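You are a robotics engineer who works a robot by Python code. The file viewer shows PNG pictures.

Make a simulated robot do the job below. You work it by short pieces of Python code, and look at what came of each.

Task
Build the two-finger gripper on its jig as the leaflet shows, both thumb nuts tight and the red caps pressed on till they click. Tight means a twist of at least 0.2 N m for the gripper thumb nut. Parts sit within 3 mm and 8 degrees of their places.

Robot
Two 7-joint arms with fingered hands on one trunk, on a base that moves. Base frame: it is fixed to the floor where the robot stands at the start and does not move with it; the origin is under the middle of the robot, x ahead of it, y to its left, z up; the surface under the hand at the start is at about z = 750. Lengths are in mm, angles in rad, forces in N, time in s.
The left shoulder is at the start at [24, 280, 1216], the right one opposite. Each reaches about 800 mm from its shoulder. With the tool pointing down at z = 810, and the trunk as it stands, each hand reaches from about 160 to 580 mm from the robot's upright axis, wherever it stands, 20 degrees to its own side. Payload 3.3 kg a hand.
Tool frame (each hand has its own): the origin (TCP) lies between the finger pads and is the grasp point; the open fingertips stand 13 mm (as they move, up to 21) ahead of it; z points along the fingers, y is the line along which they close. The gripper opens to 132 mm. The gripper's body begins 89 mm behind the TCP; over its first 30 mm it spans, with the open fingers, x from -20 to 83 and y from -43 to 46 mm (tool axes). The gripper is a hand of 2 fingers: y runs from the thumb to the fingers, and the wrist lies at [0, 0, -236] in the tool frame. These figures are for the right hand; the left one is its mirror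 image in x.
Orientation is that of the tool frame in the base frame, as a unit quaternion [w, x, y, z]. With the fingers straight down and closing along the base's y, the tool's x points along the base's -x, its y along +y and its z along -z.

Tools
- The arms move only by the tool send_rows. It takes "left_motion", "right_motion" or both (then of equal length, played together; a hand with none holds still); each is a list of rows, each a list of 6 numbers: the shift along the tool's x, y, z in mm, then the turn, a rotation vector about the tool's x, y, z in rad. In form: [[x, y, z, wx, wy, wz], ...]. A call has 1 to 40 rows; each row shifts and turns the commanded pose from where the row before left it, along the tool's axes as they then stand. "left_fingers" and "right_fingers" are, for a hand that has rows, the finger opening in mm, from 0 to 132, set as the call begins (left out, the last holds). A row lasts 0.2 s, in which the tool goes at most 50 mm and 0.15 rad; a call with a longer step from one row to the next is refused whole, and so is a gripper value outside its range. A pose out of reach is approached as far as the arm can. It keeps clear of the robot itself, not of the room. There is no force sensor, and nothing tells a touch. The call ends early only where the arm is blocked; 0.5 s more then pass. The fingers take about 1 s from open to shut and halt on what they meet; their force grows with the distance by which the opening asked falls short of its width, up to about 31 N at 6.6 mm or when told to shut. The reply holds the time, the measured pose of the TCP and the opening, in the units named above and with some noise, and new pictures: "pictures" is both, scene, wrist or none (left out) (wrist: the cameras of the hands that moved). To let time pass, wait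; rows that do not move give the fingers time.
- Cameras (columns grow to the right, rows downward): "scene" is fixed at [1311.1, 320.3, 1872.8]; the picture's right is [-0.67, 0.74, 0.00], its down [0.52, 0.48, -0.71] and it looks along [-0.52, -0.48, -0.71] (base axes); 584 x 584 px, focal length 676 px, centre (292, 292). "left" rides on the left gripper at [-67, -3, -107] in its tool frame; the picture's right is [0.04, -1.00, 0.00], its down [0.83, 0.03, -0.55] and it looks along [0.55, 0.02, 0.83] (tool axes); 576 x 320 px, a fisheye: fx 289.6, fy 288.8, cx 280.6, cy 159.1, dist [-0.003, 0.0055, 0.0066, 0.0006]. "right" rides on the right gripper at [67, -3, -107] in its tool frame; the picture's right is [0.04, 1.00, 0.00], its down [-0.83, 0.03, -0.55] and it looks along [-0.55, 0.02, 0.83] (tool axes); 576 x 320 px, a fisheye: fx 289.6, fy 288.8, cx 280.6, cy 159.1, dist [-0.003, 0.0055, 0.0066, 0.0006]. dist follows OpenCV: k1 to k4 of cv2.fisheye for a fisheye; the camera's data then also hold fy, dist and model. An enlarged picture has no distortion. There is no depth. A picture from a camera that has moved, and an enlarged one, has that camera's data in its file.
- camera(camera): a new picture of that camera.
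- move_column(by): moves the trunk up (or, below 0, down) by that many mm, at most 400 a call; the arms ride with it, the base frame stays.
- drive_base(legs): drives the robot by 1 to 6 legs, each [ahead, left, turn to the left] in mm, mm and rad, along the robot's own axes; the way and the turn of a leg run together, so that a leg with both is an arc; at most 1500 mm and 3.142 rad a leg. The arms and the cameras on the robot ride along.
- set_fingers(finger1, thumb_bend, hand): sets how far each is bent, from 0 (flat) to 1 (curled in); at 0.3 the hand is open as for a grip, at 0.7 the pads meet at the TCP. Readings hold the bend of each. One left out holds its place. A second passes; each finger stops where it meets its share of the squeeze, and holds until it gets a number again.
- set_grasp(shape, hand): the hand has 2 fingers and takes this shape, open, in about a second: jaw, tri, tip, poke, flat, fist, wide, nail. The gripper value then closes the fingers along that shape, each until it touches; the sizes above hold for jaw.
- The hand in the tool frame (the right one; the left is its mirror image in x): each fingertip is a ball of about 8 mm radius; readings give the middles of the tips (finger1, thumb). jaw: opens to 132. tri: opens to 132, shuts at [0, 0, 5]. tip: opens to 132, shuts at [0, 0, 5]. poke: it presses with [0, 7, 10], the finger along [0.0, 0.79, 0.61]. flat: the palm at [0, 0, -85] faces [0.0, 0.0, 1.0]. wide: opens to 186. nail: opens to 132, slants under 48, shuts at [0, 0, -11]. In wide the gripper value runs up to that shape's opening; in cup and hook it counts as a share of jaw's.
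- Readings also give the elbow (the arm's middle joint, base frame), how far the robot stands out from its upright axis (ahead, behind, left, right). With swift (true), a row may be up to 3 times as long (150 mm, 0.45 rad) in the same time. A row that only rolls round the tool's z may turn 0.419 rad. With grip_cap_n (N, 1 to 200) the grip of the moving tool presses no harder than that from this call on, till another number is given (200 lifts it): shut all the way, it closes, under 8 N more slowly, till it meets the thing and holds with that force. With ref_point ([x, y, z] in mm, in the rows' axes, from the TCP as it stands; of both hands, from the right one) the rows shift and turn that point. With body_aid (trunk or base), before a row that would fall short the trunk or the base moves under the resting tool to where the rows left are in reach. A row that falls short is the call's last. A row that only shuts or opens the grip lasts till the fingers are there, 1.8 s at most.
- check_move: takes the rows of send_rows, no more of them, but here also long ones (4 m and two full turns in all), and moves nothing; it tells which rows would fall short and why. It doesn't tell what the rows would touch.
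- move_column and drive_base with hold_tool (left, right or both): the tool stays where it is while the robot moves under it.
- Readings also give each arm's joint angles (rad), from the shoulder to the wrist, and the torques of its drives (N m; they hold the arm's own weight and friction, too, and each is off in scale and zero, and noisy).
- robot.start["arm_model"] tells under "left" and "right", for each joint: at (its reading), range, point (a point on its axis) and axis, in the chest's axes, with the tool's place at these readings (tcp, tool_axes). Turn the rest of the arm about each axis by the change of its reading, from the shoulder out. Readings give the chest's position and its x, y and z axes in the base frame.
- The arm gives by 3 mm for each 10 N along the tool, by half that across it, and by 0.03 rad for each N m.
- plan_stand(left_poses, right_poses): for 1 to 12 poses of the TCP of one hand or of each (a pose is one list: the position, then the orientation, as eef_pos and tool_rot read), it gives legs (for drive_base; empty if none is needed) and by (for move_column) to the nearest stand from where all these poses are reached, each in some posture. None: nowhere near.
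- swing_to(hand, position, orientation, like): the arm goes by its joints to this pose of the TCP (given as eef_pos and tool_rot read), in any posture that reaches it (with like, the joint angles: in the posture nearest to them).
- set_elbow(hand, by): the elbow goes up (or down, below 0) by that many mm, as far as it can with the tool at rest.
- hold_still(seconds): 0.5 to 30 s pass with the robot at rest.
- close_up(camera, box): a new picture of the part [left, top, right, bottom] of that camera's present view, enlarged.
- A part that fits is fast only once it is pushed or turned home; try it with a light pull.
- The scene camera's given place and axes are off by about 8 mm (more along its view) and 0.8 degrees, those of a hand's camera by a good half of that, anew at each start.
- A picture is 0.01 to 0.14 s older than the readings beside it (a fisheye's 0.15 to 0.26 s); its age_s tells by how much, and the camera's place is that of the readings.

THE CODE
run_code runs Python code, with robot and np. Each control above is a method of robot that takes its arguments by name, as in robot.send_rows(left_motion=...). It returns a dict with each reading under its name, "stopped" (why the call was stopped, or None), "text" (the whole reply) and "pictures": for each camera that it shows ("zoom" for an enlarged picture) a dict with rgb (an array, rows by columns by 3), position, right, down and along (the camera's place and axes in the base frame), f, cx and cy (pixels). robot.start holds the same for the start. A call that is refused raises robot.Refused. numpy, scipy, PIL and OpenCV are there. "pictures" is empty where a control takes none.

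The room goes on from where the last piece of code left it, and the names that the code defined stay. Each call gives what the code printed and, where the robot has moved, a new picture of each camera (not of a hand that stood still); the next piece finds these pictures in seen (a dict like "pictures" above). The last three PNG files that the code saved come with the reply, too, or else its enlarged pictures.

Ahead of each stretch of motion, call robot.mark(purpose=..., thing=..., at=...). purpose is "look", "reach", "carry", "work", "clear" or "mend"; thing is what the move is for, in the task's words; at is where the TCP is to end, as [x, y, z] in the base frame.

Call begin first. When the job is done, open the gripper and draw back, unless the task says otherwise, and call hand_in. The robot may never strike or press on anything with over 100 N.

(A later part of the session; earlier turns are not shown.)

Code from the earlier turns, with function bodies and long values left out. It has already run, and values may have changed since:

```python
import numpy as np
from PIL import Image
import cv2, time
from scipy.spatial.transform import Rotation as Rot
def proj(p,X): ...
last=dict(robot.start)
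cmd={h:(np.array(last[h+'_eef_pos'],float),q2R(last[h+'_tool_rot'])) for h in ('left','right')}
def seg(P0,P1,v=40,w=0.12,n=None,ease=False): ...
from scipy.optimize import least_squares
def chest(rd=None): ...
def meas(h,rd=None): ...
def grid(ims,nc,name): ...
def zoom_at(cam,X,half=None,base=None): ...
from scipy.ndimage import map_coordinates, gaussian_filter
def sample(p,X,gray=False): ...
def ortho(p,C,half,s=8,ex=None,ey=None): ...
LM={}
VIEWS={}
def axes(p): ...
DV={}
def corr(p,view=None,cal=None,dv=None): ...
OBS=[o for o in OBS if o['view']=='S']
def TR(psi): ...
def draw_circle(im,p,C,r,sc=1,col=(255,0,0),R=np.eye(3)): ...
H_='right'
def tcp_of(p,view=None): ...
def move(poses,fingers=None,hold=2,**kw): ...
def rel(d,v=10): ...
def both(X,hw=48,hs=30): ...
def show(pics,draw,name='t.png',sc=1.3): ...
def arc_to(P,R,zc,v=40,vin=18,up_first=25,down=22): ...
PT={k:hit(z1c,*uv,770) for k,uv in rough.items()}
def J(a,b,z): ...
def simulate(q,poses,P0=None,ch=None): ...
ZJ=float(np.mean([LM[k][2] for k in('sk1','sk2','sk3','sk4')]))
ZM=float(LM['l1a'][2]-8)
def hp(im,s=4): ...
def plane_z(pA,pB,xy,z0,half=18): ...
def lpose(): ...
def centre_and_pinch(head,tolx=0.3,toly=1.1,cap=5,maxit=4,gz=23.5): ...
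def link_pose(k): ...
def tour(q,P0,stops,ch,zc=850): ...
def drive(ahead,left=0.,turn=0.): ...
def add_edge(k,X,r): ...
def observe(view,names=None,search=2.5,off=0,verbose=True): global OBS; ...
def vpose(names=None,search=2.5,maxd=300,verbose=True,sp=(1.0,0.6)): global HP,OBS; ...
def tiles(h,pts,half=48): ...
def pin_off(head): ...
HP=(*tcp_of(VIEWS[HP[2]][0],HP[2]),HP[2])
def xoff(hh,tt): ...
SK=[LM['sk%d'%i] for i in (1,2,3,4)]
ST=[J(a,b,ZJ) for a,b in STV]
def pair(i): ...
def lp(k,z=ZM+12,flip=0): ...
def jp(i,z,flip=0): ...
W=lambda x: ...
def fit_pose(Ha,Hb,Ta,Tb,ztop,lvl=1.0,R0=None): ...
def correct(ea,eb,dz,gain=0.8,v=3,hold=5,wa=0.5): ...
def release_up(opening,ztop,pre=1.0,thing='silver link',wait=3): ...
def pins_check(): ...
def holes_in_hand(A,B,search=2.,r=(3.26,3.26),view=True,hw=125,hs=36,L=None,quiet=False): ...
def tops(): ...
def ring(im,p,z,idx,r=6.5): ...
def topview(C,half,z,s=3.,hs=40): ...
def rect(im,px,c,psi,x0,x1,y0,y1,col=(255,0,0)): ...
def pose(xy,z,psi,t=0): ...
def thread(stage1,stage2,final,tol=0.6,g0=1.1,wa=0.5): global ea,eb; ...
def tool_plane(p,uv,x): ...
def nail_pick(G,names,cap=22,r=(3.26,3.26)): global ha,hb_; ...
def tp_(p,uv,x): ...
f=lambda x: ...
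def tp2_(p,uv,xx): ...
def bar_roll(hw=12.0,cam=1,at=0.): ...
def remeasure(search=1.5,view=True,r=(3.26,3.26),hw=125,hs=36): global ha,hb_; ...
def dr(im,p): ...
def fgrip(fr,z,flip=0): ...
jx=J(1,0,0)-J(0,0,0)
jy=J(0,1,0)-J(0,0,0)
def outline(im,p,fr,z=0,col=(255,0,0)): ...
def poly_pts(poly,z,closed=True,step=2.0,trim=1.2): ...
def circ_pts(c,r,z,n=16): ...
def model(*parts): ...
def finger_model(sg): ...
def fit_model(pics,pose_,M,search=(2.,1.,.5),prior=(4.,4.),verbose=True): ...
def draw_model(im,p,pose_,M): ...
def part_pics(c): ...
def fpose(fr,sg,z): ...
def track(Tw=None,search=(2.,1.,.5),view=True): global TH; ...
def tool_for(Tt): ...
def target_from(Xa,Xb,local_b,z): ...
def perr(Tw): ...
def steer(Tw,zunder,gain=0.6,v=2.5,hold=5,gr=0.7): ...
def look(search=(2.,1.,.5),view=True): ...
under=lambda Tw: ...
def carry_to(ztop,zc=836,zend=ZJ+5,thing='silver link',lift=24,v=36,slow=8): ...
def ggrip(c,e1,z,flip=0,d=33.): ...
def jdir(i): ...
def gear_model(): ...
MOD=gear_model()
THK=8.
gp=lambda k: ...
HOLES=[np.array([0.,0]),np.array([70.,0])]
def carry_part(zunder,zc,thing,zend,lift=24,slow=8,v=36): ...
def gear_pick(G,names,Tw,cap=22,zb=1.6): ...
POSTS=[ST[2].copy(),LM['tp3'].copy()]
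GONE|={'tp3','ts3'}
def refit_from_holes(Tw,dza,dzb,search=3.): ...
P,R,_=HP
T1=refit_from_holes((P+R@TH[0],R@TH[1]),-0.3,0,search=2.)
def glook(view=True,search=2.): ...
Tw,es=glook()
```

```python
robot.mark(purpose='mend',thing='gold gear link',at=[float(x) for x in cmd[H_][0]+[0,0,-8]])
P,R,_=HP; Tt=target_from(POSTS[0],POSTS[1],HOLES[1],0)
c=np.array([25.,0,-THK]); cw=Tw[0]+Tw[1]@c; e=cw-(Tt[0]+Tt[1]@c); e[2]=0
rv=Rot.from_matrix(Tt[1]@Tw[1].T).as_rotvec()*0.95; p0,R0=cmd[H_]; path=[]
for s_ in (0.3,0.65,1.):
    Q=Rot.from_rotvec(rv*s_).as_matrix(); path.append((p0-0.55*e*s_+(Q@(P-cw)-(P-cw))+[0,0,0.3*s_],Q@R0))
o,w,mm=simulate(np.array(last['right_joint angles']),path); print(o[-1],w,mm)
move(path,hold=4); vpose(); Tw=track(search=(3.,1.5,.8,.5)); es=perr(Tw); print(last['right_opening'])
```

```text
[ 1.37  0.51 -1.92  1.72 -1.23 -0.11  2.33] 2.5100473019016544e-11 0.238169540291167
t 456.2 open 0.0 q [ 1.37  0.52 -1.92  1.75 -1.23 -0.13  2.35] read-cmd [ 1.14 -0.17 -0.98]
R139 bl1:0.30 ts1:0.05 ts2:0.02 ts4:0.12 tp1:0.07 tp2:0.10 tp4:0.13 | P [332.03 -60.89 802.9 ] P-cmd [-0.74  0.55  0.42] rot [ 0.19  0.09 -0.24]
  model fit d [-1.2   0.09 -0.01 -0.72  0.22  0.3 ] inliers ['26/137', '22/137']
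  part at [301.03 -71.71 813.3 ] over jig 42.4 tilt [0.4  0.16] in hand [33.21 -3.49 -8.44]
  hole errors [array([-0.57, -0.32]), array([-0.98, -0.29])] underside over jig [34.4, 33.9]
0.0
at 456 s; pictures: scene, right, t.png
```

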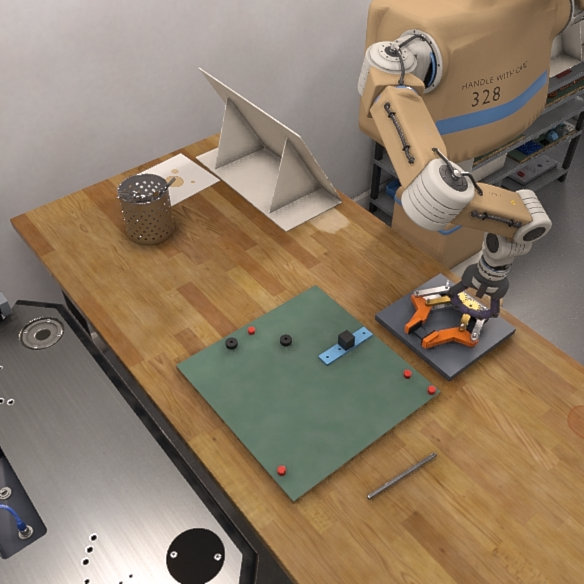

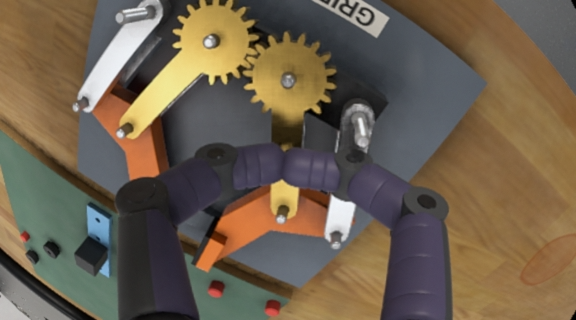

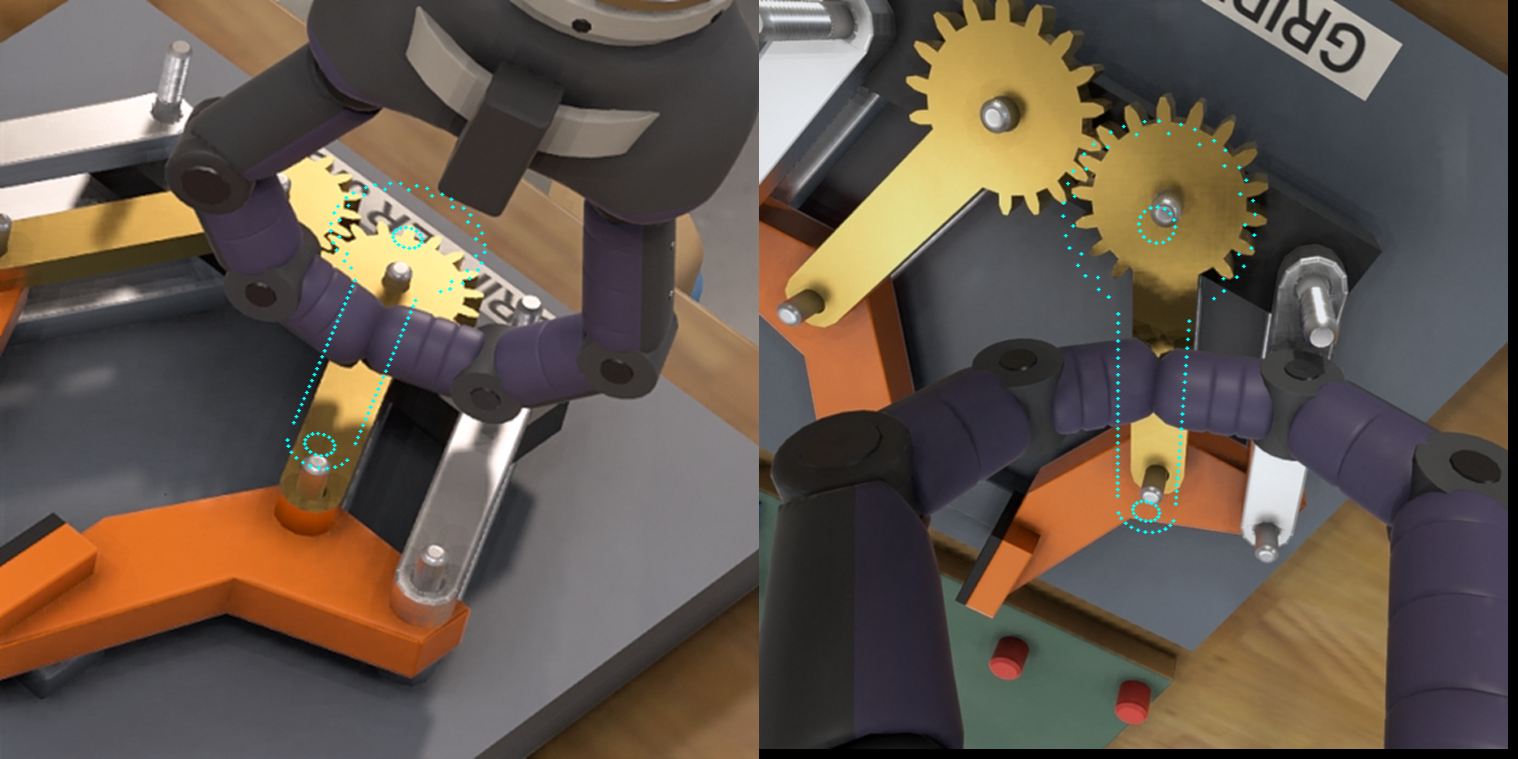

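```python
p0,R0=cmd[H_]; robot.mark(purpose='clear',thing='gold gear link',at=[float(p0[0]),float(p0[1]),835.])
vpose(); TL=target_from(ST[2],SK[2],HOLES[1],ZJ+28); TR_=target_from(ST[1],SK[1],HOLES[1],ZJ+28)
for T_ in(TL,TR_):
    pics=part_pics(T_[0]); Tg=fit_model(pics,T_,MOD,search=(1.5,.8,.5)); print(Tg[0]-T_[0],np.degrees(Tg[1][:2,2]))
uc=(LM['bl4']-LM['bl1'])*[1,1,0]; uc/=np.linalg.norm(uc); vc=np.cross([0,0,1.],uc); cov=(LM['bl1']+LM['bl4'])/2
pb=corr(zoom_at('scene',cov+[0,0,10],42)); ims=[]
for z in(0,30):
    ob=ortho(pb,cov+[0,0,z],(76,38),s=5,ex=uc,ey=-vc).copy()
    for a in range(-70,71,10):
        for b in range(-30,31,10): cv2.circle(ob,(int((a+76)*5),int((38-b)*5)),1,(255,255,0) if a and b else (255,0,0),-1)
    ims.append(ob)
pj=corr(zoom_at('scene',J(-40,0,ZJ),62)); oj=ortho(pj,J(-20,0,ZJ),(130,130),s=2.9,ex=-jy,ey=-jx).copy()
for a in range(-140,101,20):
    for b in range(-120,121,20): cv2.circle(oj,(int((130-b)*2.9),int((130-20-a)*2.9)),1,(255,255,0) if a and b else (255,0,0),-1)
grid([np.vstack(ims),oj],2,'t.png')
```

```text
R140 bl1:0.30 ts1:0.05 ts2:0.02 ts4:0.12 tp1:0.07 tp2:0.10 tp4:0.13 | P [332.03 -60.89 802.9 ] P-cmd [-0.73  0.54  0.42] rot [ 0.2   0.09 -0.24]
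  model fit d [-0.3   0.08 -0.28 -0.77 -0.21  0.57] inliers ['84/137', '89/137']
[-0.22 -0.19 -0.28] [-0.21  0.77]
  model fit d [-0.05  0.11 -0.29 -1.09  0.71  0.23] inliers ['76/137', '101/137']
[-0.11  0.02 -0.3 ] [0.7  1.09]
at 456 s; pictures: t.png
```

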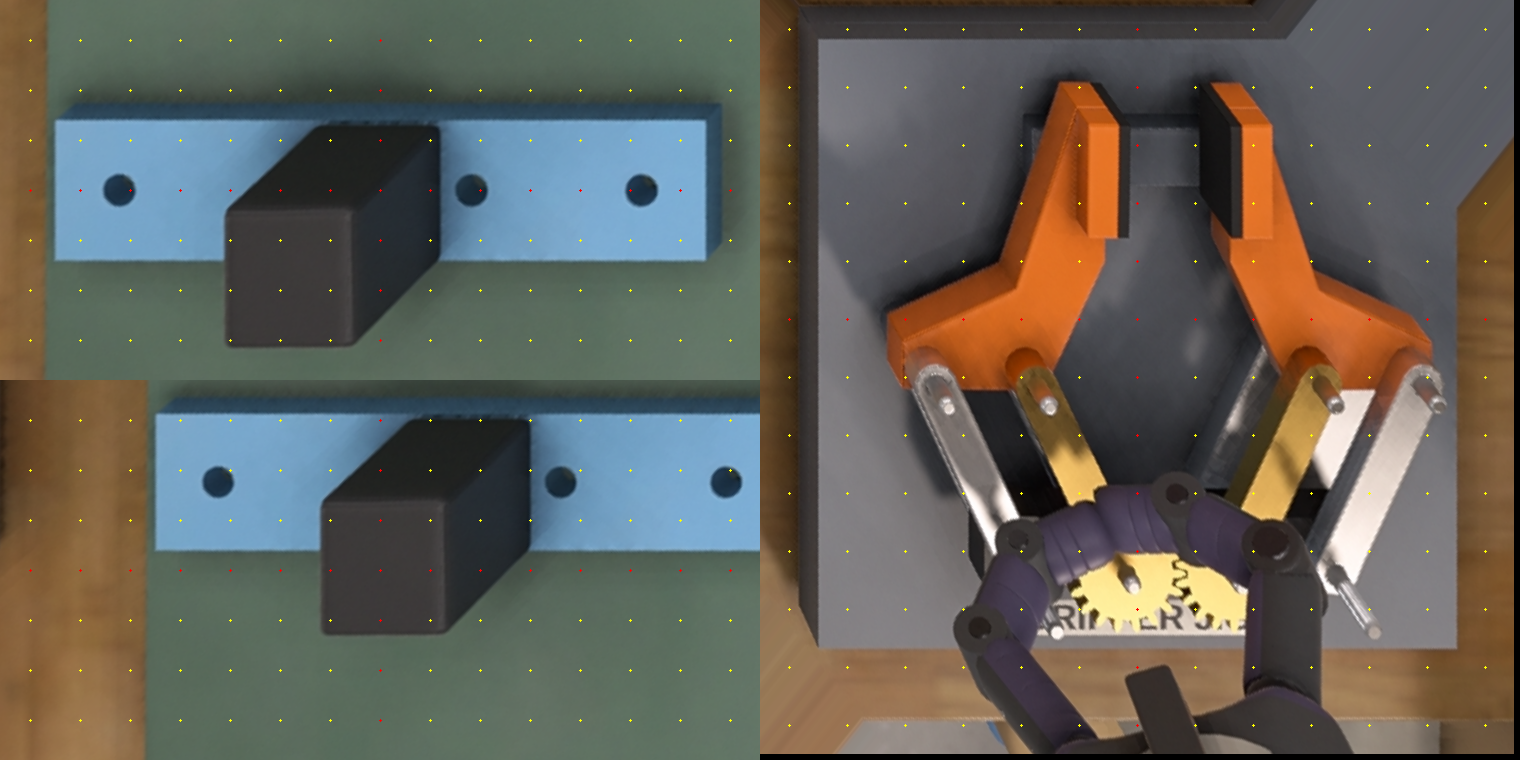

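```python
p0,R0=cmd[H_]; Rv=TR(16.)
move([(p0+[0,0,6],R0)]+seg((p0+[0,0,6],R0),(p0+[4,0,30],Rv),v=14),hold=0)
psi_c=np.degrees(np.arctan2(uc[1],uc[0]))+90
G=pose(cov,ZM+6+21-11.6,psi_c)
robot.mark(purpose='reach',thing='blue cover',at=[float(x) for x in G[0]])
path=arc_to(G[0]+[1.,-0.6,-0.5],G[1],838,v=42,vin=12,up_first=4,down=34)
o,w,mm=simulate(np.array(last['right_joint angles']),path); print(len(path),o[-1],round(w,2),round(mm,2)); assert w<1
move(path,fingers=35,hold=5); vpose(); print('err',G[1].T@(HP[0]-G[0]),last['right_fingertips'])
pins_check(); GONE-={'ts3'}
def cover_model():
    return model(poly_pts([(-16,14),(-65,14),(-65,-14),(-16,-14)],0,False),poly_pts([(16,14),(65,14),(65,-14),(16,-14)],0,False),poly_pts([(-16,14),(16,14)],0,False),poly_pts([(-16,-14),(16,-14)],0,False),*[circ_pts((a,0),3.26,0) for a in(-52.2,-18.2,18.2,52.2)])
MG=MOD; MOD=cover_model(); THK=6.
Tw=(cov.copy(),np.array([uc,vc,[0,0,1.]]).T); pics=both(cov,hw=158,hs=44); Tw=fit_model(pics,Tw,MOD)
pj=corr(zoom_at('scene',J(-40,0,ZJ+28),40))
show([pj,pics[1]],lambda im,p:[draw_model(im,p,T_,MG) for T_ in(TL,TR_)] if p is pj else draw_model(im,p,Tw,MOD))
```

```text
t 457.2 open 0.0 q [ 1.42  0.62 -1.89  2.02 -1.25 -0.3   2.49] read-cmd [ 0.24 -1.37  0.42]
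16 [ 1.31  1.46 -2.16  1.96 -0.76 -0.32  0.35] 0.0 0.23
t 461.5 open 32.8 q [ 1.26  1.48 -2.09  1.99 -0.78 -0.34  0.35] read-cmd [ 0.62 -0.37  0.88]
R141 bl1:0.06 bl3:0.02 bl4:0.04 | P [ 550.32 -216.48  778.47] P-cmd [-0.45  0.25  0.75] rot [-0.05 -0.    0.28]
err [ 0.27 -0.59 -0.25] [[0.5, 24.8, -11.4], [-0.1, -26.0, -11.2]]
  pin 1 [0.08 0.3 ] 0.71
  pin 2 [-0.18  0.31] 0.94
  pin 3 [-0.15  0.48] 0.78
  pin 4 [-0.06  0.29] 0.74
  model fit d [-0.01 -0.07 -0.12 -0.43  0.15 -0.06] inliers ['128/216', '119/216']
at 462 s; pictures: scene, right, t.png
```

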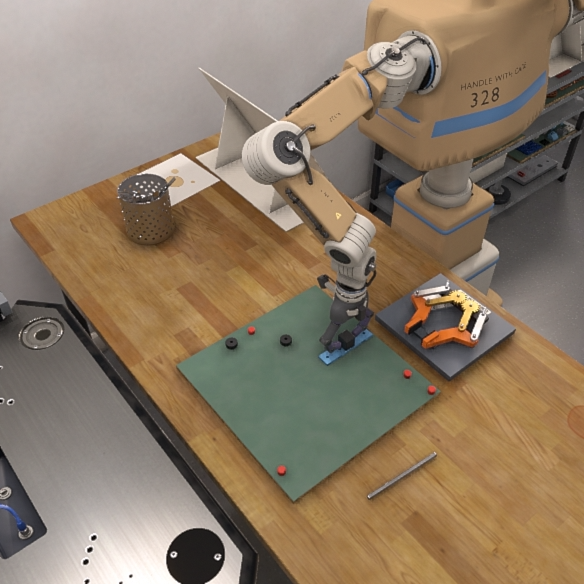

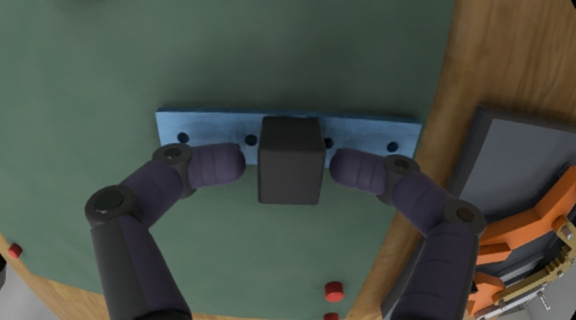

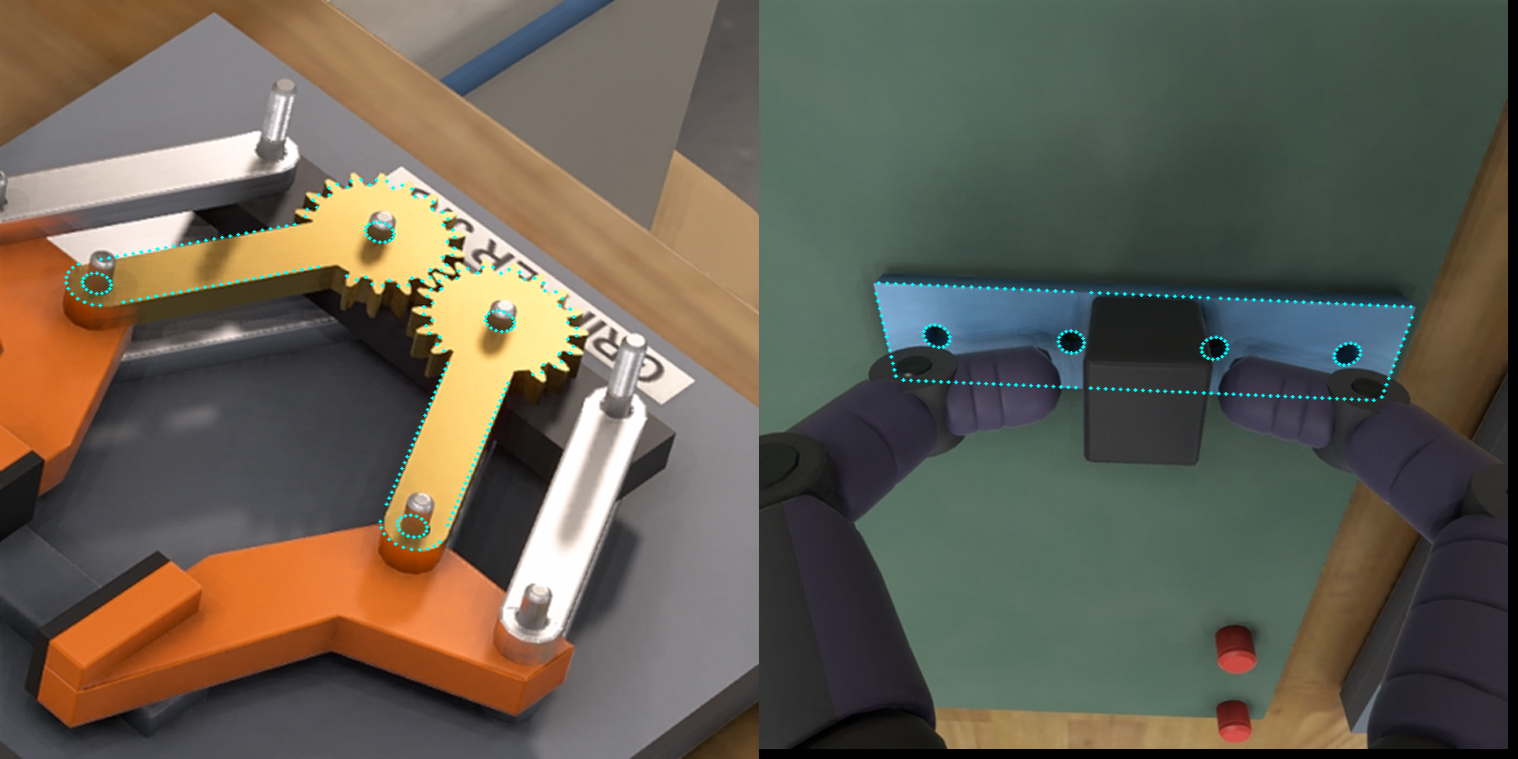

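```python
def edge_at(c,n,t,L=10,sr=3.):
    p=corr(zoom_at('scene',c,16)); xs=np.arange(-sr,sr,.02)
    g=np.sqrt(sample(p,c+xs[:,None,None]*n+np.arange(-L,L,.5)[None,:,None]*t)+10).mean(1); d=np.linalg.norm(np.gradient(gaussian_filter(g,(6,0)),axis=0),axis=1)
    return round(float(xs[d.argmax()]),2),round(float(d.max()*50),1)
for b in(-95,-60,0,60,95): print('back',b,edge_at(J(-113.5,b,ZJ),jx,jy),'front',edge_at(J(96.5,b,ZJ),jx,jy))
for a in(-100,-60,0,50,85): print(a,'left',edge_at(J(a,110,ZJ),jy,jx),'right',edge_at(J(a,-110,ZJ),jy,jx))
for b in(-35,35): print('label back',b,edge_at(J(-108.5,b,ZJ),jx,jy,L=6))
print('label ends',edge_at(J(-104,45,ZJ),jy,jx,L=3,sr=4),edge_at(J(-106,-45,ZJ),jy,jx,L=2,sr=4))
oj=ortho(corr(zoom_at('scene',J(-100,0,ZJ),34)),J(-100,0,ZJ),(60,25),s=10,ex=-jy,ey=-jx).copy()
for a in range(-120,-79,5):
    for b in range(-55,56,5): cv2.circle(oj,(int((60-b)*10),int((25-100-a)*10)),1,(255,255,0) if a%10 or b%10 else (255,0,0),-1)
Image.fromarray(oj).save('t.png')
```

```text
back -95 (0.0, 6.1) front (0.16, 6.4)
back -60 (0.0, 4.3) front (0.14, 5.7)
back 0 (-0.02, 4.1) front (0.12, 4.8)
back 60 (-0.02, 4.3) front (0.14, 7.2)
back 95 (-0.02, 4.4) front (0.14, 10.3)
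-100 left (0.24, 12.9) right (0.14, 8.7)
-60 left (0.22, 13.3) right (0.14, 8.0)
0 left (0.22, 12.1) right (0.14, 4.5)
50 left (0.2, 8.1) right (0.14, 5.2)
85 left (0.22, 12.0) right (0.14, 5.4)
label back -35 (-0.28, 10.6)
label back 35 (-0.3, 8.8)
label ends (0.06, 13.1) (-0.04, 11.9)
at 462 s; pictures: t.png
```

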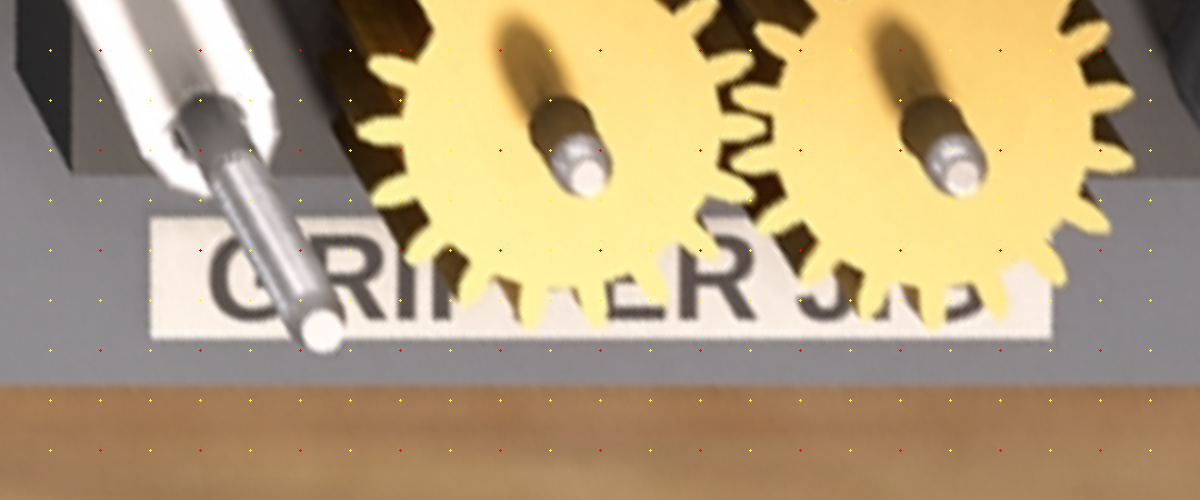

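```python
def jmodel():
    m=model(poly_pts([(-113.5,-109.9),(96.6,-109.9),(96.6,110.15),(-113.5,110.15)],0,step=5,trim=4),poly_pts([(-108.75,-45),(-96.65,-45),(-96.65,45),(-108.75,45)],0.1,step=2.5))
    Rj=np.array([jx,jy,[0,0,1.]]).T; return J(0,0,ZJ)+m[0]@Rj.T,m[1]@Rj.T
JM=jmodel()
def vpose2(search=(2.,1.,.6),view=False,sp=(1.0,0.5)):
    """vpose, then refined with the jig's edges"""
    global HP
    vpose(verbose=False); v=HP[2]; os_=[o for o in OBS if o['view']==v]
    X=np.array([LM[o['lm']] for o in os_]).reshape(-1,3); Dd=np.array([o['dir'] for o in os_]).reshape(-1,3)
    ps=[]
    for u0 in(0,139,277,416):
        for v0 in(0,160):
            z=robot.close_up(camera='right',box=[u0,v0,u0+160,v0+160])['pictures']['zoom']; z['hand']='right'; ps.append(z)
    ims=[np.sqrt(gaussian_filter(np.asarray(p['rgb'],np.float32),(0.8,0.8,0))+10) for p in ps]; d=DV[v].copy(); Xs,Ts=JM
    for sr in search:
        obs=[]; used=np.zeros(len(Xs),bool)
        for p,im in zip(ps,ims):
            c=corr(p,v,None,{v:d}); fr=(Xs-c['position'])@c['along']>20; uv=proj(c,Xs); ok=fr&~used&(uv.min(1)>12)&(uv.max(1)<564)&(np.linalg.norm(Xs-c['position'],axis=1)<330); used|=ok
            if not ok.any(): continue
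            Xw=Xs[ok]; uv=uv[ok]; tv=proj(c,Xw+0.3*Ts[ok])-uv; tv/=np.linalg.norm(tv,axis=1)[:,None]; nv=np.stack([-tv[:,1],tv[:,0]],1)
            sc=c['f']/np.linalg.norm(Xw-c['position'],axis=1); s_=np.linspace(-sr,sr,61); Q=uv[:,None]+nv[:,None]*(s_[None,:]*sc[:,None])[...,None]
            val=sum(np.stack([map_coordinates(im[...,ch_],[(Q+k*tv[:,None]*sc[:,None,None])[...,1],(Q+k*tv[:,None]*sc[:,None,None])[...,0]],order=1,mode='nearest') for ch_ in range(3)],-1) for k in(-1,0,1))/3
            g=gaussian_filter(np.linalg.norm(np.gradient(val,s_,axis=1),axis=2),(0,1.5)); j=g.argmax(1); k_=(j>1)&(j<59)&(g.max(1)>1.3)
            if k_.any(): obs.append((p,Xw[k_],Q[np.arange(len(j)),j][k_],nv[k_],sc[k_]))
        def er(d): return np.concatenate([((proj(corr(p,v,None,{v:d}),Xw)-q)*n).sum(1)/sc for p,Xw,q,n,sc in obs]+[np.zeros(0)])
        def f(d):
            c=corr(VIEWS[v][0],v,None,{v:d}); e=(X-c['position'])@axes(c); L=np.linalg.norm(e,axis=1)[:,None]
            return np.r_[((e-Dd*L)/0.08).ravel(),er(d)/max(.22,sr*.25),d[:3]/sp[0],d[3:]/sp[1]]
        d=least_squares(f,d,loss='cauchy').x
    DV[v]=d; P,R=tcp_of(VIEWS[v][0],v); e=er(d)
    print(v,[o['lm'] for o in os_],'edges %d/%d'%((np.abs(e)<.25).sum(),len(e)),'| P',P,'shift',P-HP[0],'P-cmd',P-cmd[H_][0],'rot',np.degrees(Rot.from_matrix(R@cmd[H_][1].T).as_rotvec())); HP=(P,R,v); return HP
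def part_pics(c): return both(c,hw=158,hs=44)
move([cmd[H_]],fingers=0,hold=7,grip_cap_n=18); GONE|={'bl1','bl3','bl4'}
vpose(); Tw=track(Tw,search=(2.,1.,.5),view=False); print(last['right_opening'])
assert np.abs(np.degrees(Tw[1][:2,2])).max()<2.
HOLES=[np.array([-52.2,0]),np.array([52.2,0])]; POSTS=[ST[0].copy(),ST[3].copy()]; OFF=np.array([-1.0,0.4,0.8]); GONE|={'ts1','ts2','ts3','ts4'}
carry_part(54.0,858,'blue cover',28.,lift=24)
def look(search=(2.,1.,.5),view=True):
    vpose2(); Tw=track(search=search,view=view); return Tw,perr(Tw)
Tw,es=look()
```

```text
t 463.9 open 20.4 q [ 1.26  1.48 -2.09  1.99 -0.78 -0.34  0.35] read-cmd [-1.28 -0.17  0.98]
R142  | P [ 549.48 -215.96  777.64] P-cmd [-1.29  0.77 -0.08] rot [-0.22  0.01  0.27]
  model fit d [ 1.07 -0.25  0.22 -0.28 -0.22  0.21] inliers ['124/216', '110/216']
  part at [ 550.83 -216.45  768.93] over jig -2.0 tilt [-0.07  0.72] in hand [ 0.26 -1.4   8.71]
20.4
25 [ 1.41  0.53 -1.88  2.14 -1.3  -0.34 -0.  ] 0.0 0.14
t 470.0 open 20.3 q [ 1.5   0.49 -2.02  2.17 -1.19 -0.34  0.04] read-cmd [-1.52 -1.37 -1.12]
R143 ['tp1', 'tp2'] edges 76/81 | P [298.06 -92.16 838.94] shift [-0.02 -0.14 -0.26] P-cmd [-1.27 -1.03  0.12] rot [ 0.1  -0.14  0.07]
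  model fit d [-0.37  0.21 -0.35  0.21  0.54  0.1 ] inliers ['142/216', '114/216']
  part at [298.1  -90.61 829.88] over jig 59.0 tilt [ 0.4  -0.32] in hand [-0.13 -1.55  9.06]
  hole errors [array([-0.5, -1.2]), array([-0.8 , -1.15])] underside over jig [52.7, 53.2]
at 470 s; pictures: scene, right, t.png
```

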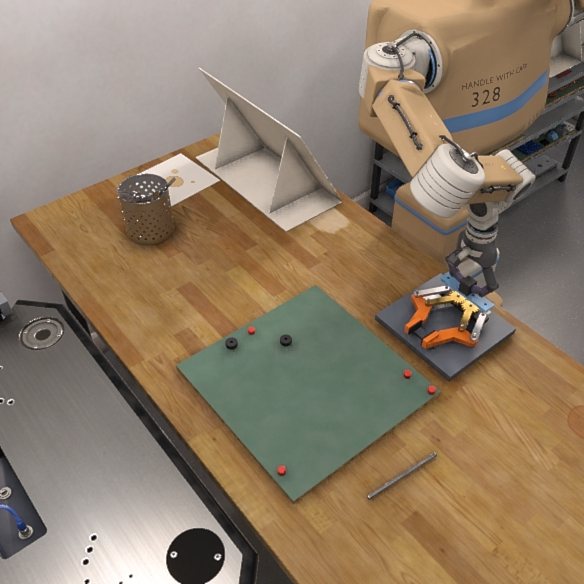

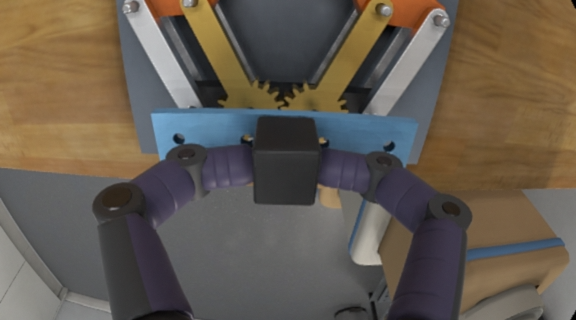

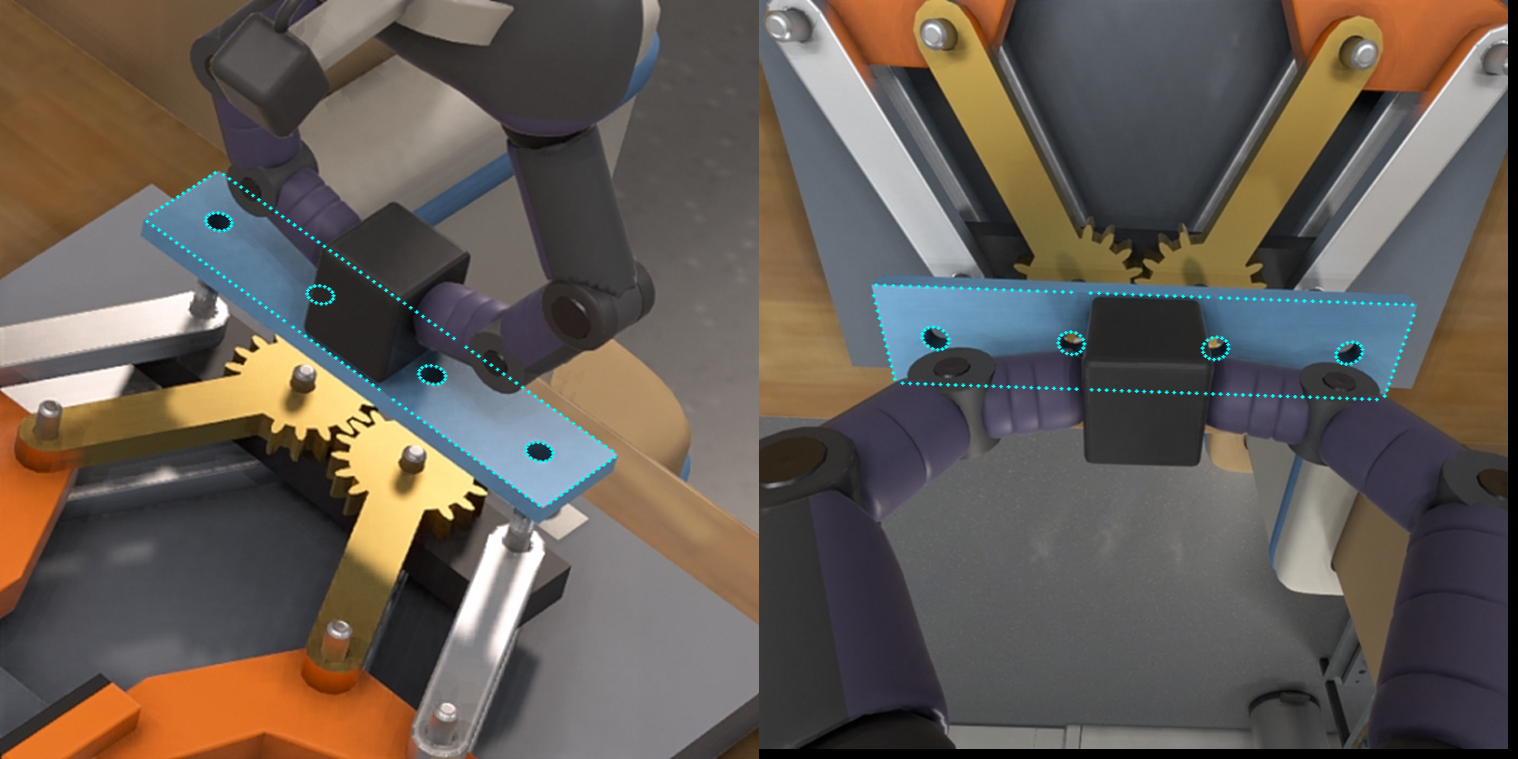

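```python
steer(Tw,51.6,gain=0.5,v=1.2,hold=4); Tw,es=look(view=False)
if max(np.linalg.norm(e[:2]) for e in es)>0.7:
    steer(Tw,51.3,gain=0.5,v=1.2,hold=4); Tw,es=look(view=False)
assert max(np.linalg.norm(e[:2]) for e in es)<0.85
steer(Tw,41,gain=0.4,v=2.); Tw,es=look(search=(3.,1.5,.5))
assert under(Tw).max()<43.5 and np.abs(np.degrees(Tw[1][:2,2])).max()<3
steer(Tw,27.3,gain=0.4,v=2.3,hold=4); Tw,es=look(search=(3.,1.5,.5))
```

```text
t 471.3 open 20.3 q [ 1.5   0.48 -2.02  2.15 -1.2  -0.33  0.04] read-cmd [-0.37 -0.62 -0.65]
R144 ['tp1', 'tp2'] edges 65/68 | P [298.38 -91.5  837.72] shift [-0.05 -0.19 -0.11] P-cmd [-1.2  -1.02  0.28] rot [-0.15 -0.15  0.19]
  model fit d [ 0.02 -0.06 -0.01  0.07 -0.06 -0.02] inliers ['139/216', '107/216']
  part at [298.49 -90.08 828.64] over jig 57.7 tilt [0.05 0.08] in hand [-0.11 -1.49  9.07]
  hole errors [array([-0.1 , -0.71]), array([-0.37, -0.67])] underside over jig [51.8, 51.7]
t 472.4 open 20.3 q [ 1.49  0.48 -2.02  2.15 -1.19 -0.33  0.03] read-cmd [-1.98 -0.25 -0.6 ]
R145 ['tp2'] edges 63/68 | P [298.07 -90.53 836.95] shift [0.1  0.08 0.16] P-cmd [-1.61 -0.38 -0.05] rot [-0.21 -0.09  0.32]
  model fit d [-0.01 -0.02  0.02  0.    0.02 -0.  ] inliers ['140/216', '109/216']
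  part at [298.17 -89.13 827.89] over jig 57.0 tilt [0.09 0.09] in hand [-0.12 -1.47  9.05]
  hole errors [array([-0.41,  0.23]), array([-0.71,  0.28])] underside over jig [51.1, 50.9]
t 475.1 open 16.1 q [ 1.47  0.48 -2.03  2.12 -1.18 -0.35  0.01] read-cmd [-1.38 -0.63 -0.31]
R146 ['tp2'] edges 16/32 | P [296.84 -93.64 828.58] shift [0.04 0.34 0.92] P-cmd [-3.04 -3.37  1.57] rot [-0.38 -0.05  0.42]
  model fit d [ 0.36 -0.91 -2.1   5.06  5.93 -1.64] inliers ['21/216', '94/216']
  part at [297.3  -93.16 817.41] over jig 46.5 tilt [ 5.91 -4.94] in hand [ 0.38 -0.65 11.17]
  hole errors [array([-3.54, -2.87]), array([-0.53, -3.63])] underside over jig [37.1, 44.0]
Traceback (most recent call last):
  File "code181", line 6, in <module>
    assert under(Tw).max()<43.5 and np.abs(np.degrees(Tw[1][:2,2])).max()<3
           ^^^^^^^^^^^^^^^^^^^^^^^^^^^^^^^^^^^^^^^^^^^^^^^^^^^^^^^^^^^^^^^^
AssertionError
at 475 s; pictures: scene, right, t.png
```

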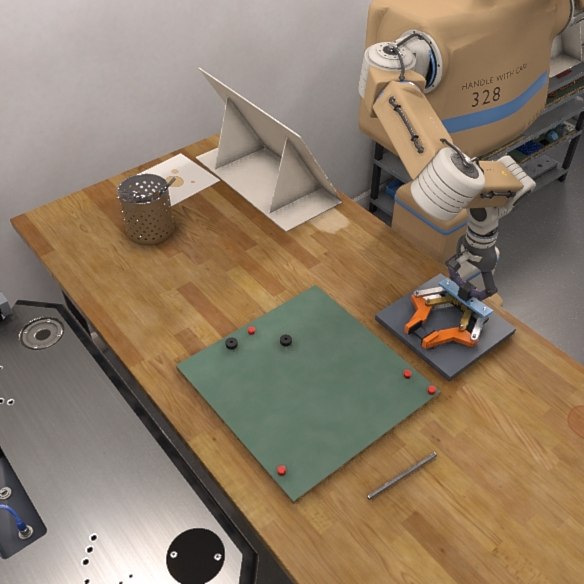

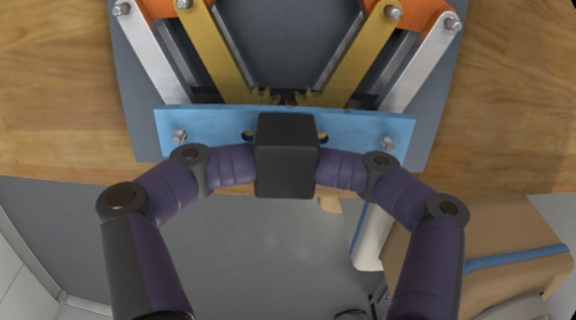

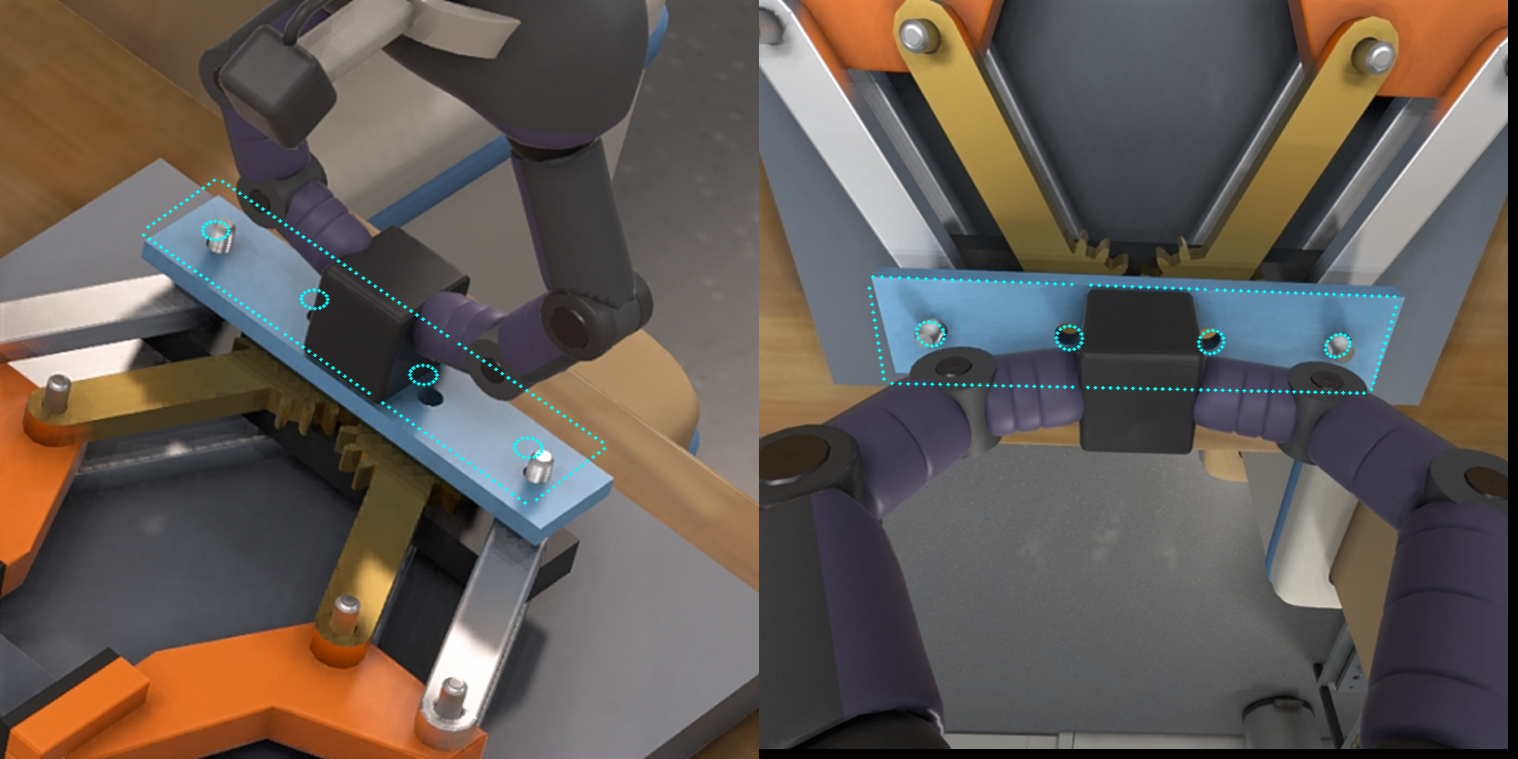

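```python
pics=part_pics(J(-63.44,0,ZJ+46))
Rj=np.array([jy,-jx,[0,0,1.]]).T
best=[]
for z in(42,44,46,48):
    Tg=fit_model([pics[0]],(J(-63.44,0,ZJ+z),Rj),MOD,search=(2.,1.,.5),prior=(0.5,3.)); best.append(Tg); print(z,Tg[0]-J(-63.44,0,ZJ),np.degrees(Tg[1][:2,2]))
print(meas(H_)[0],cmd[H_][0],last['right_fingertips'])
```

```text
model fit d [-0.06 -0.26  0.69  0.23 -0.97  0.15] inliers ['159/216']
42 [-0.06 -0.26 42.7 ] [-0.97 -0.23]
  model fit d [ 0.82  0.09 -0.38  0.31 -1.06  0.06] inliers ['161/216']
44 [ 0.82  0.09 43.62] [-1.06 -0.31]
  model fit d [ 2.26  1.13  0.13  1.51  3.19 -0.41] inliers ['108/216']
46 [ 2.26  1.13 46.12] [ 3.18 -1.52]
  model fit d [-0.22 -0.41  0.24 -1.03 -9.5  -0.34] inliers ['46/216']
48 [-0.23 -0.41 48.25] [-9.46  1.05]
[298.5 -90.9 826.7] [299.88 -90.27 827.01] [[-0.3, 15.0, -10.8], [0.2, -18.1, -10.4]]
at 475 s; pictures: 2999_zoom.png, 3001_zoom.png
```

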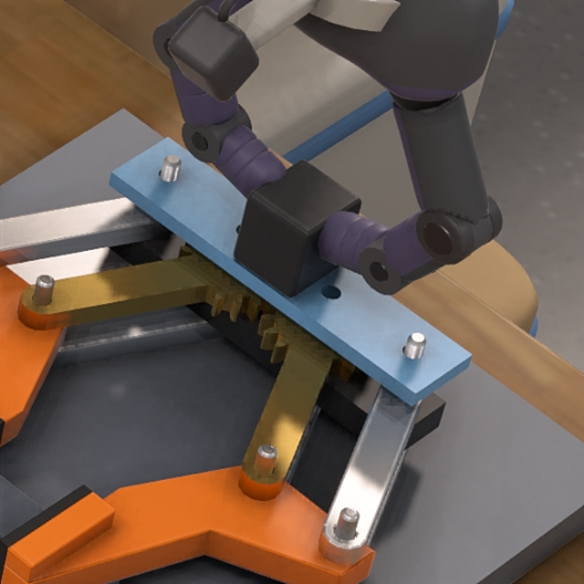

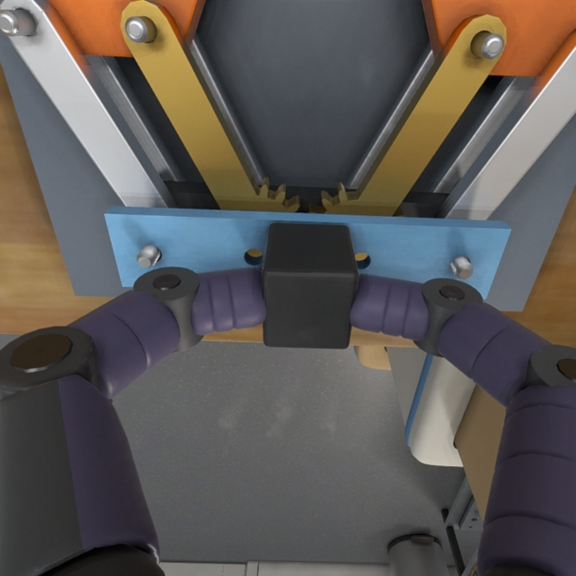

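```python
move(rel([0.2,0.1,-9.5],v=2.2),hold=4)
pj=corr(zoom_at('scene',J(-63.44,0,ZJ+36),40))
for z in(33.5,35.5):
    Tg=fit_model([pj],(J(-63.44,0,ZJ+z),Rj),MOD,search=(2.,1.,.5),prior=(0.5,3.)); print(z,Tg[0]-J(-63.44,0,ZJ),np.degrees(Tg[1][:2,2]))
show([pj,both(J(-63.44,0,ZJ+36),hw=158)[1]],lambda im,p:draw_model(im,p,(J(-63.44,0,ZJ+34),Rj),MOD) if p is pj else None); print(last['right_fingertips'])
```

```text
t 477.4 open 16.4 q [ 1.45  0.48 -2.03  2.1  -1.17 -0.36 -0.01] read-cmd [-1.68  0.37  3.69]
  model fit d [0.13 0.38 1.04 0.39 2.41 0.17] inliers ['133/216']
33.5 [ 0.13  0.38 34.53] [ 2.41 -0.38]
  model fit d [1.25 0.85 0.21 0.55 2.33 0.02] inliers ['131/216']
35.5 [ 1.25  0.85 35.7 ] [ 2.33 -0.55]
[[0.1, 15.1, -11.3], [0.2, -18.1, -10.4]]
at 477 s; pictures: scene, right, t.png
```

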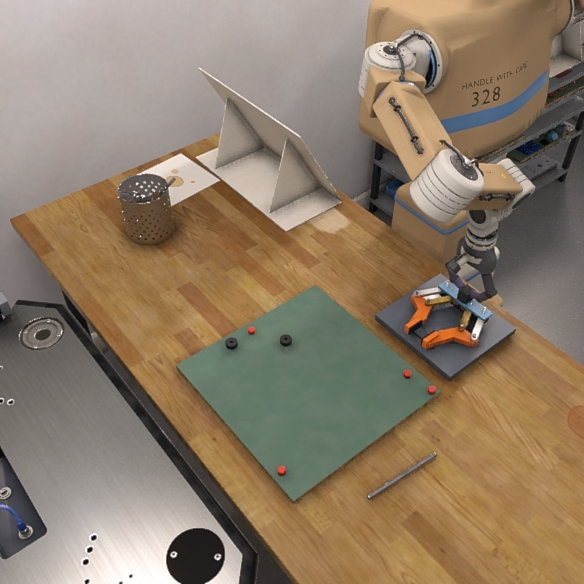

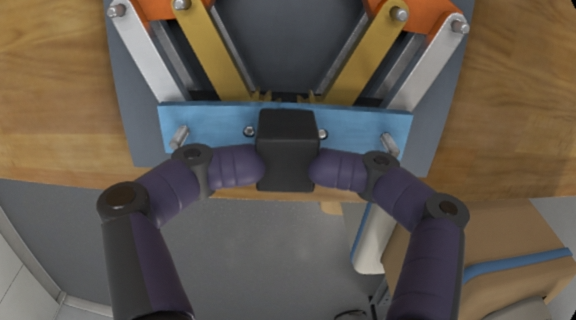

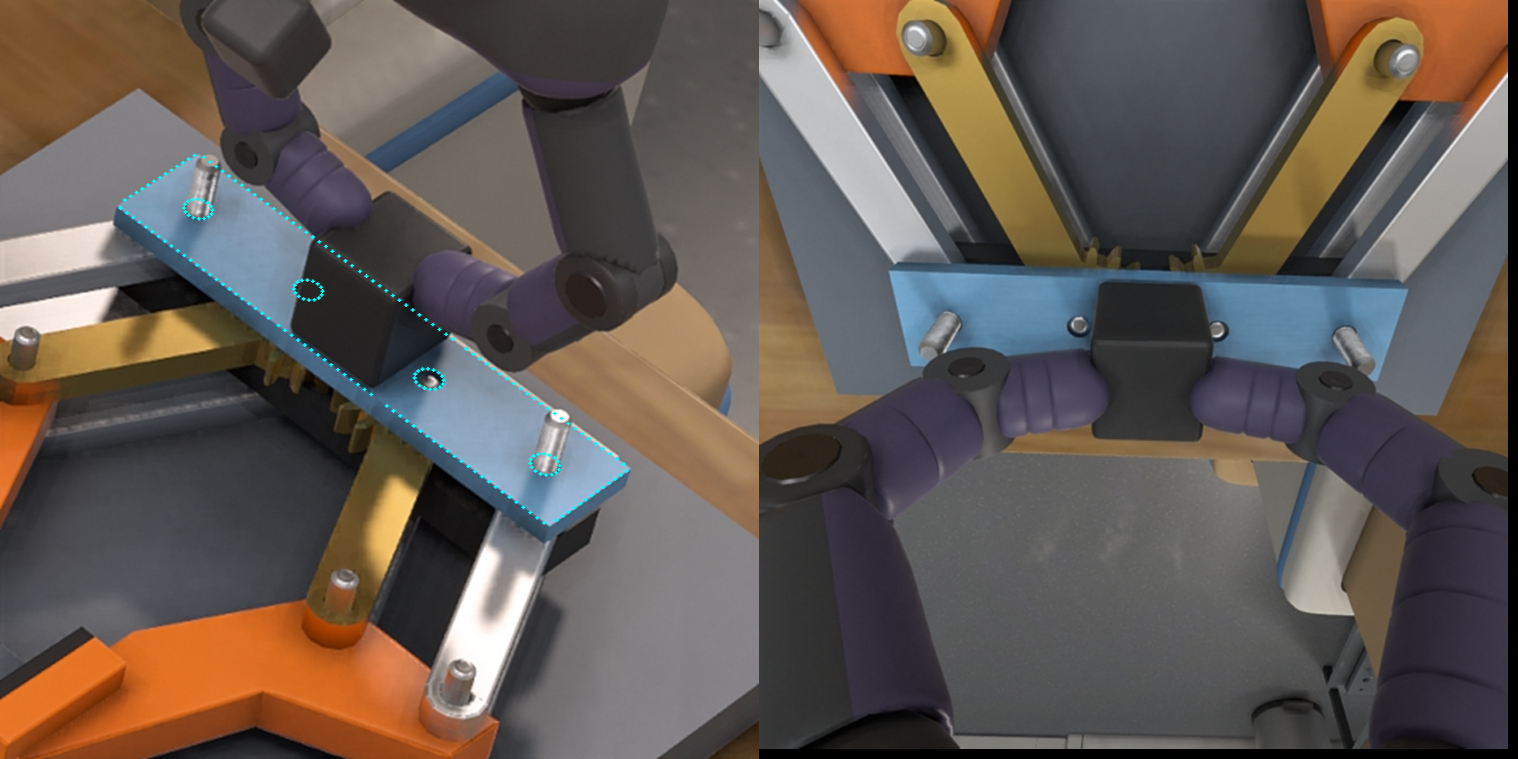

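```python
release_up(36,846,pre=3.,thing='blue cover'); GONE-={'ts1','ts4'}
pj=corr(zoom_at('scene',J(-63.44,0,ZJ+36),40))
Tg=fit_model([pj],(J(-63.44,0,ZJ+34),Rj),MOD,search=(2.,1.,.5),prior=(0.5,3.)); print(Tg[0]-J(-63.44,0,ZJ),np.degrees(Tg[1][:2,2]))
q0=np.array(last['right_joint angles']); ch=chest()
tour(q0,cmd[H_],[('nB',pose(LM['nB'],ZM+16,171)),('S1',pose(ST[0],ZJ+68,171)),('S1',pose(ST[0],ZJ+50,171)),('nA',pose(LM['nA'],ZM+16,171)),('S4',pose(ST[3],ZJ+50,171)),('capA',pose(PT['capA'],ZM+14,120)),('P1',pose(SK[0],ZJ+42,100))],ch,zc=858)
zn=[corr(zoom_at('scene',LM[k],10)) for k in('nA','nB')]
show([pj]+zn,lambda im,p:draw_model(im,p,(J(-63.44,0,ZJ+34),Rj),MOD) if p is pj else [draw_circle(im,p,LM[k]+[0,0,z],r,1.3) for k in('nA','nB') for z,r in((0,12.5),(-15,12.5),(0,3.26))])
```

```text
t 479.0 open 36.6 q [ 1.51  0.49 -2.    2.17 -1.22 -0.3   0.05] read-cmd [ 0.12 -0.93 -0.1 ]
  model fit d [ 0.13 -0.12  0.06 -0.04  0.23  0.26] inliers ['147/216']
[ 0.13 -0.12 34.06] [0.23 0.04]
     nB [ 1.68  1.86 -2.47  1.78 -0.78 -0.18 -1.73] 0.0 0.09
     S1 [ 1.7   0.28 -2.4   2.33 -0.87 -0.42  0.26] 0.7 0.0
     S1 [ 1.64  0.28 -2.41  2.28 -0.85 -0.45  0.21] 0.0 0.13
     nA [ 2.06  2.1  -2.41  1.27 -1.1  -0.1  -2.35] 5.5 0.0
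     S4 [ 1.63  0.37 -2.27  1.9  -0.91 -0.16 -0.13] 0.0 0.0
     capA [ 2.06  2.28 -2.32  1.55 -1.19 -0.3  -1.36] 0.0 0.0
     P1 [ 1.6   0.55 -2.52  2.37 -0.8  -0.61  1.21] 8.8 0.0
at 479 s; pictures: scene, right, t.png
```

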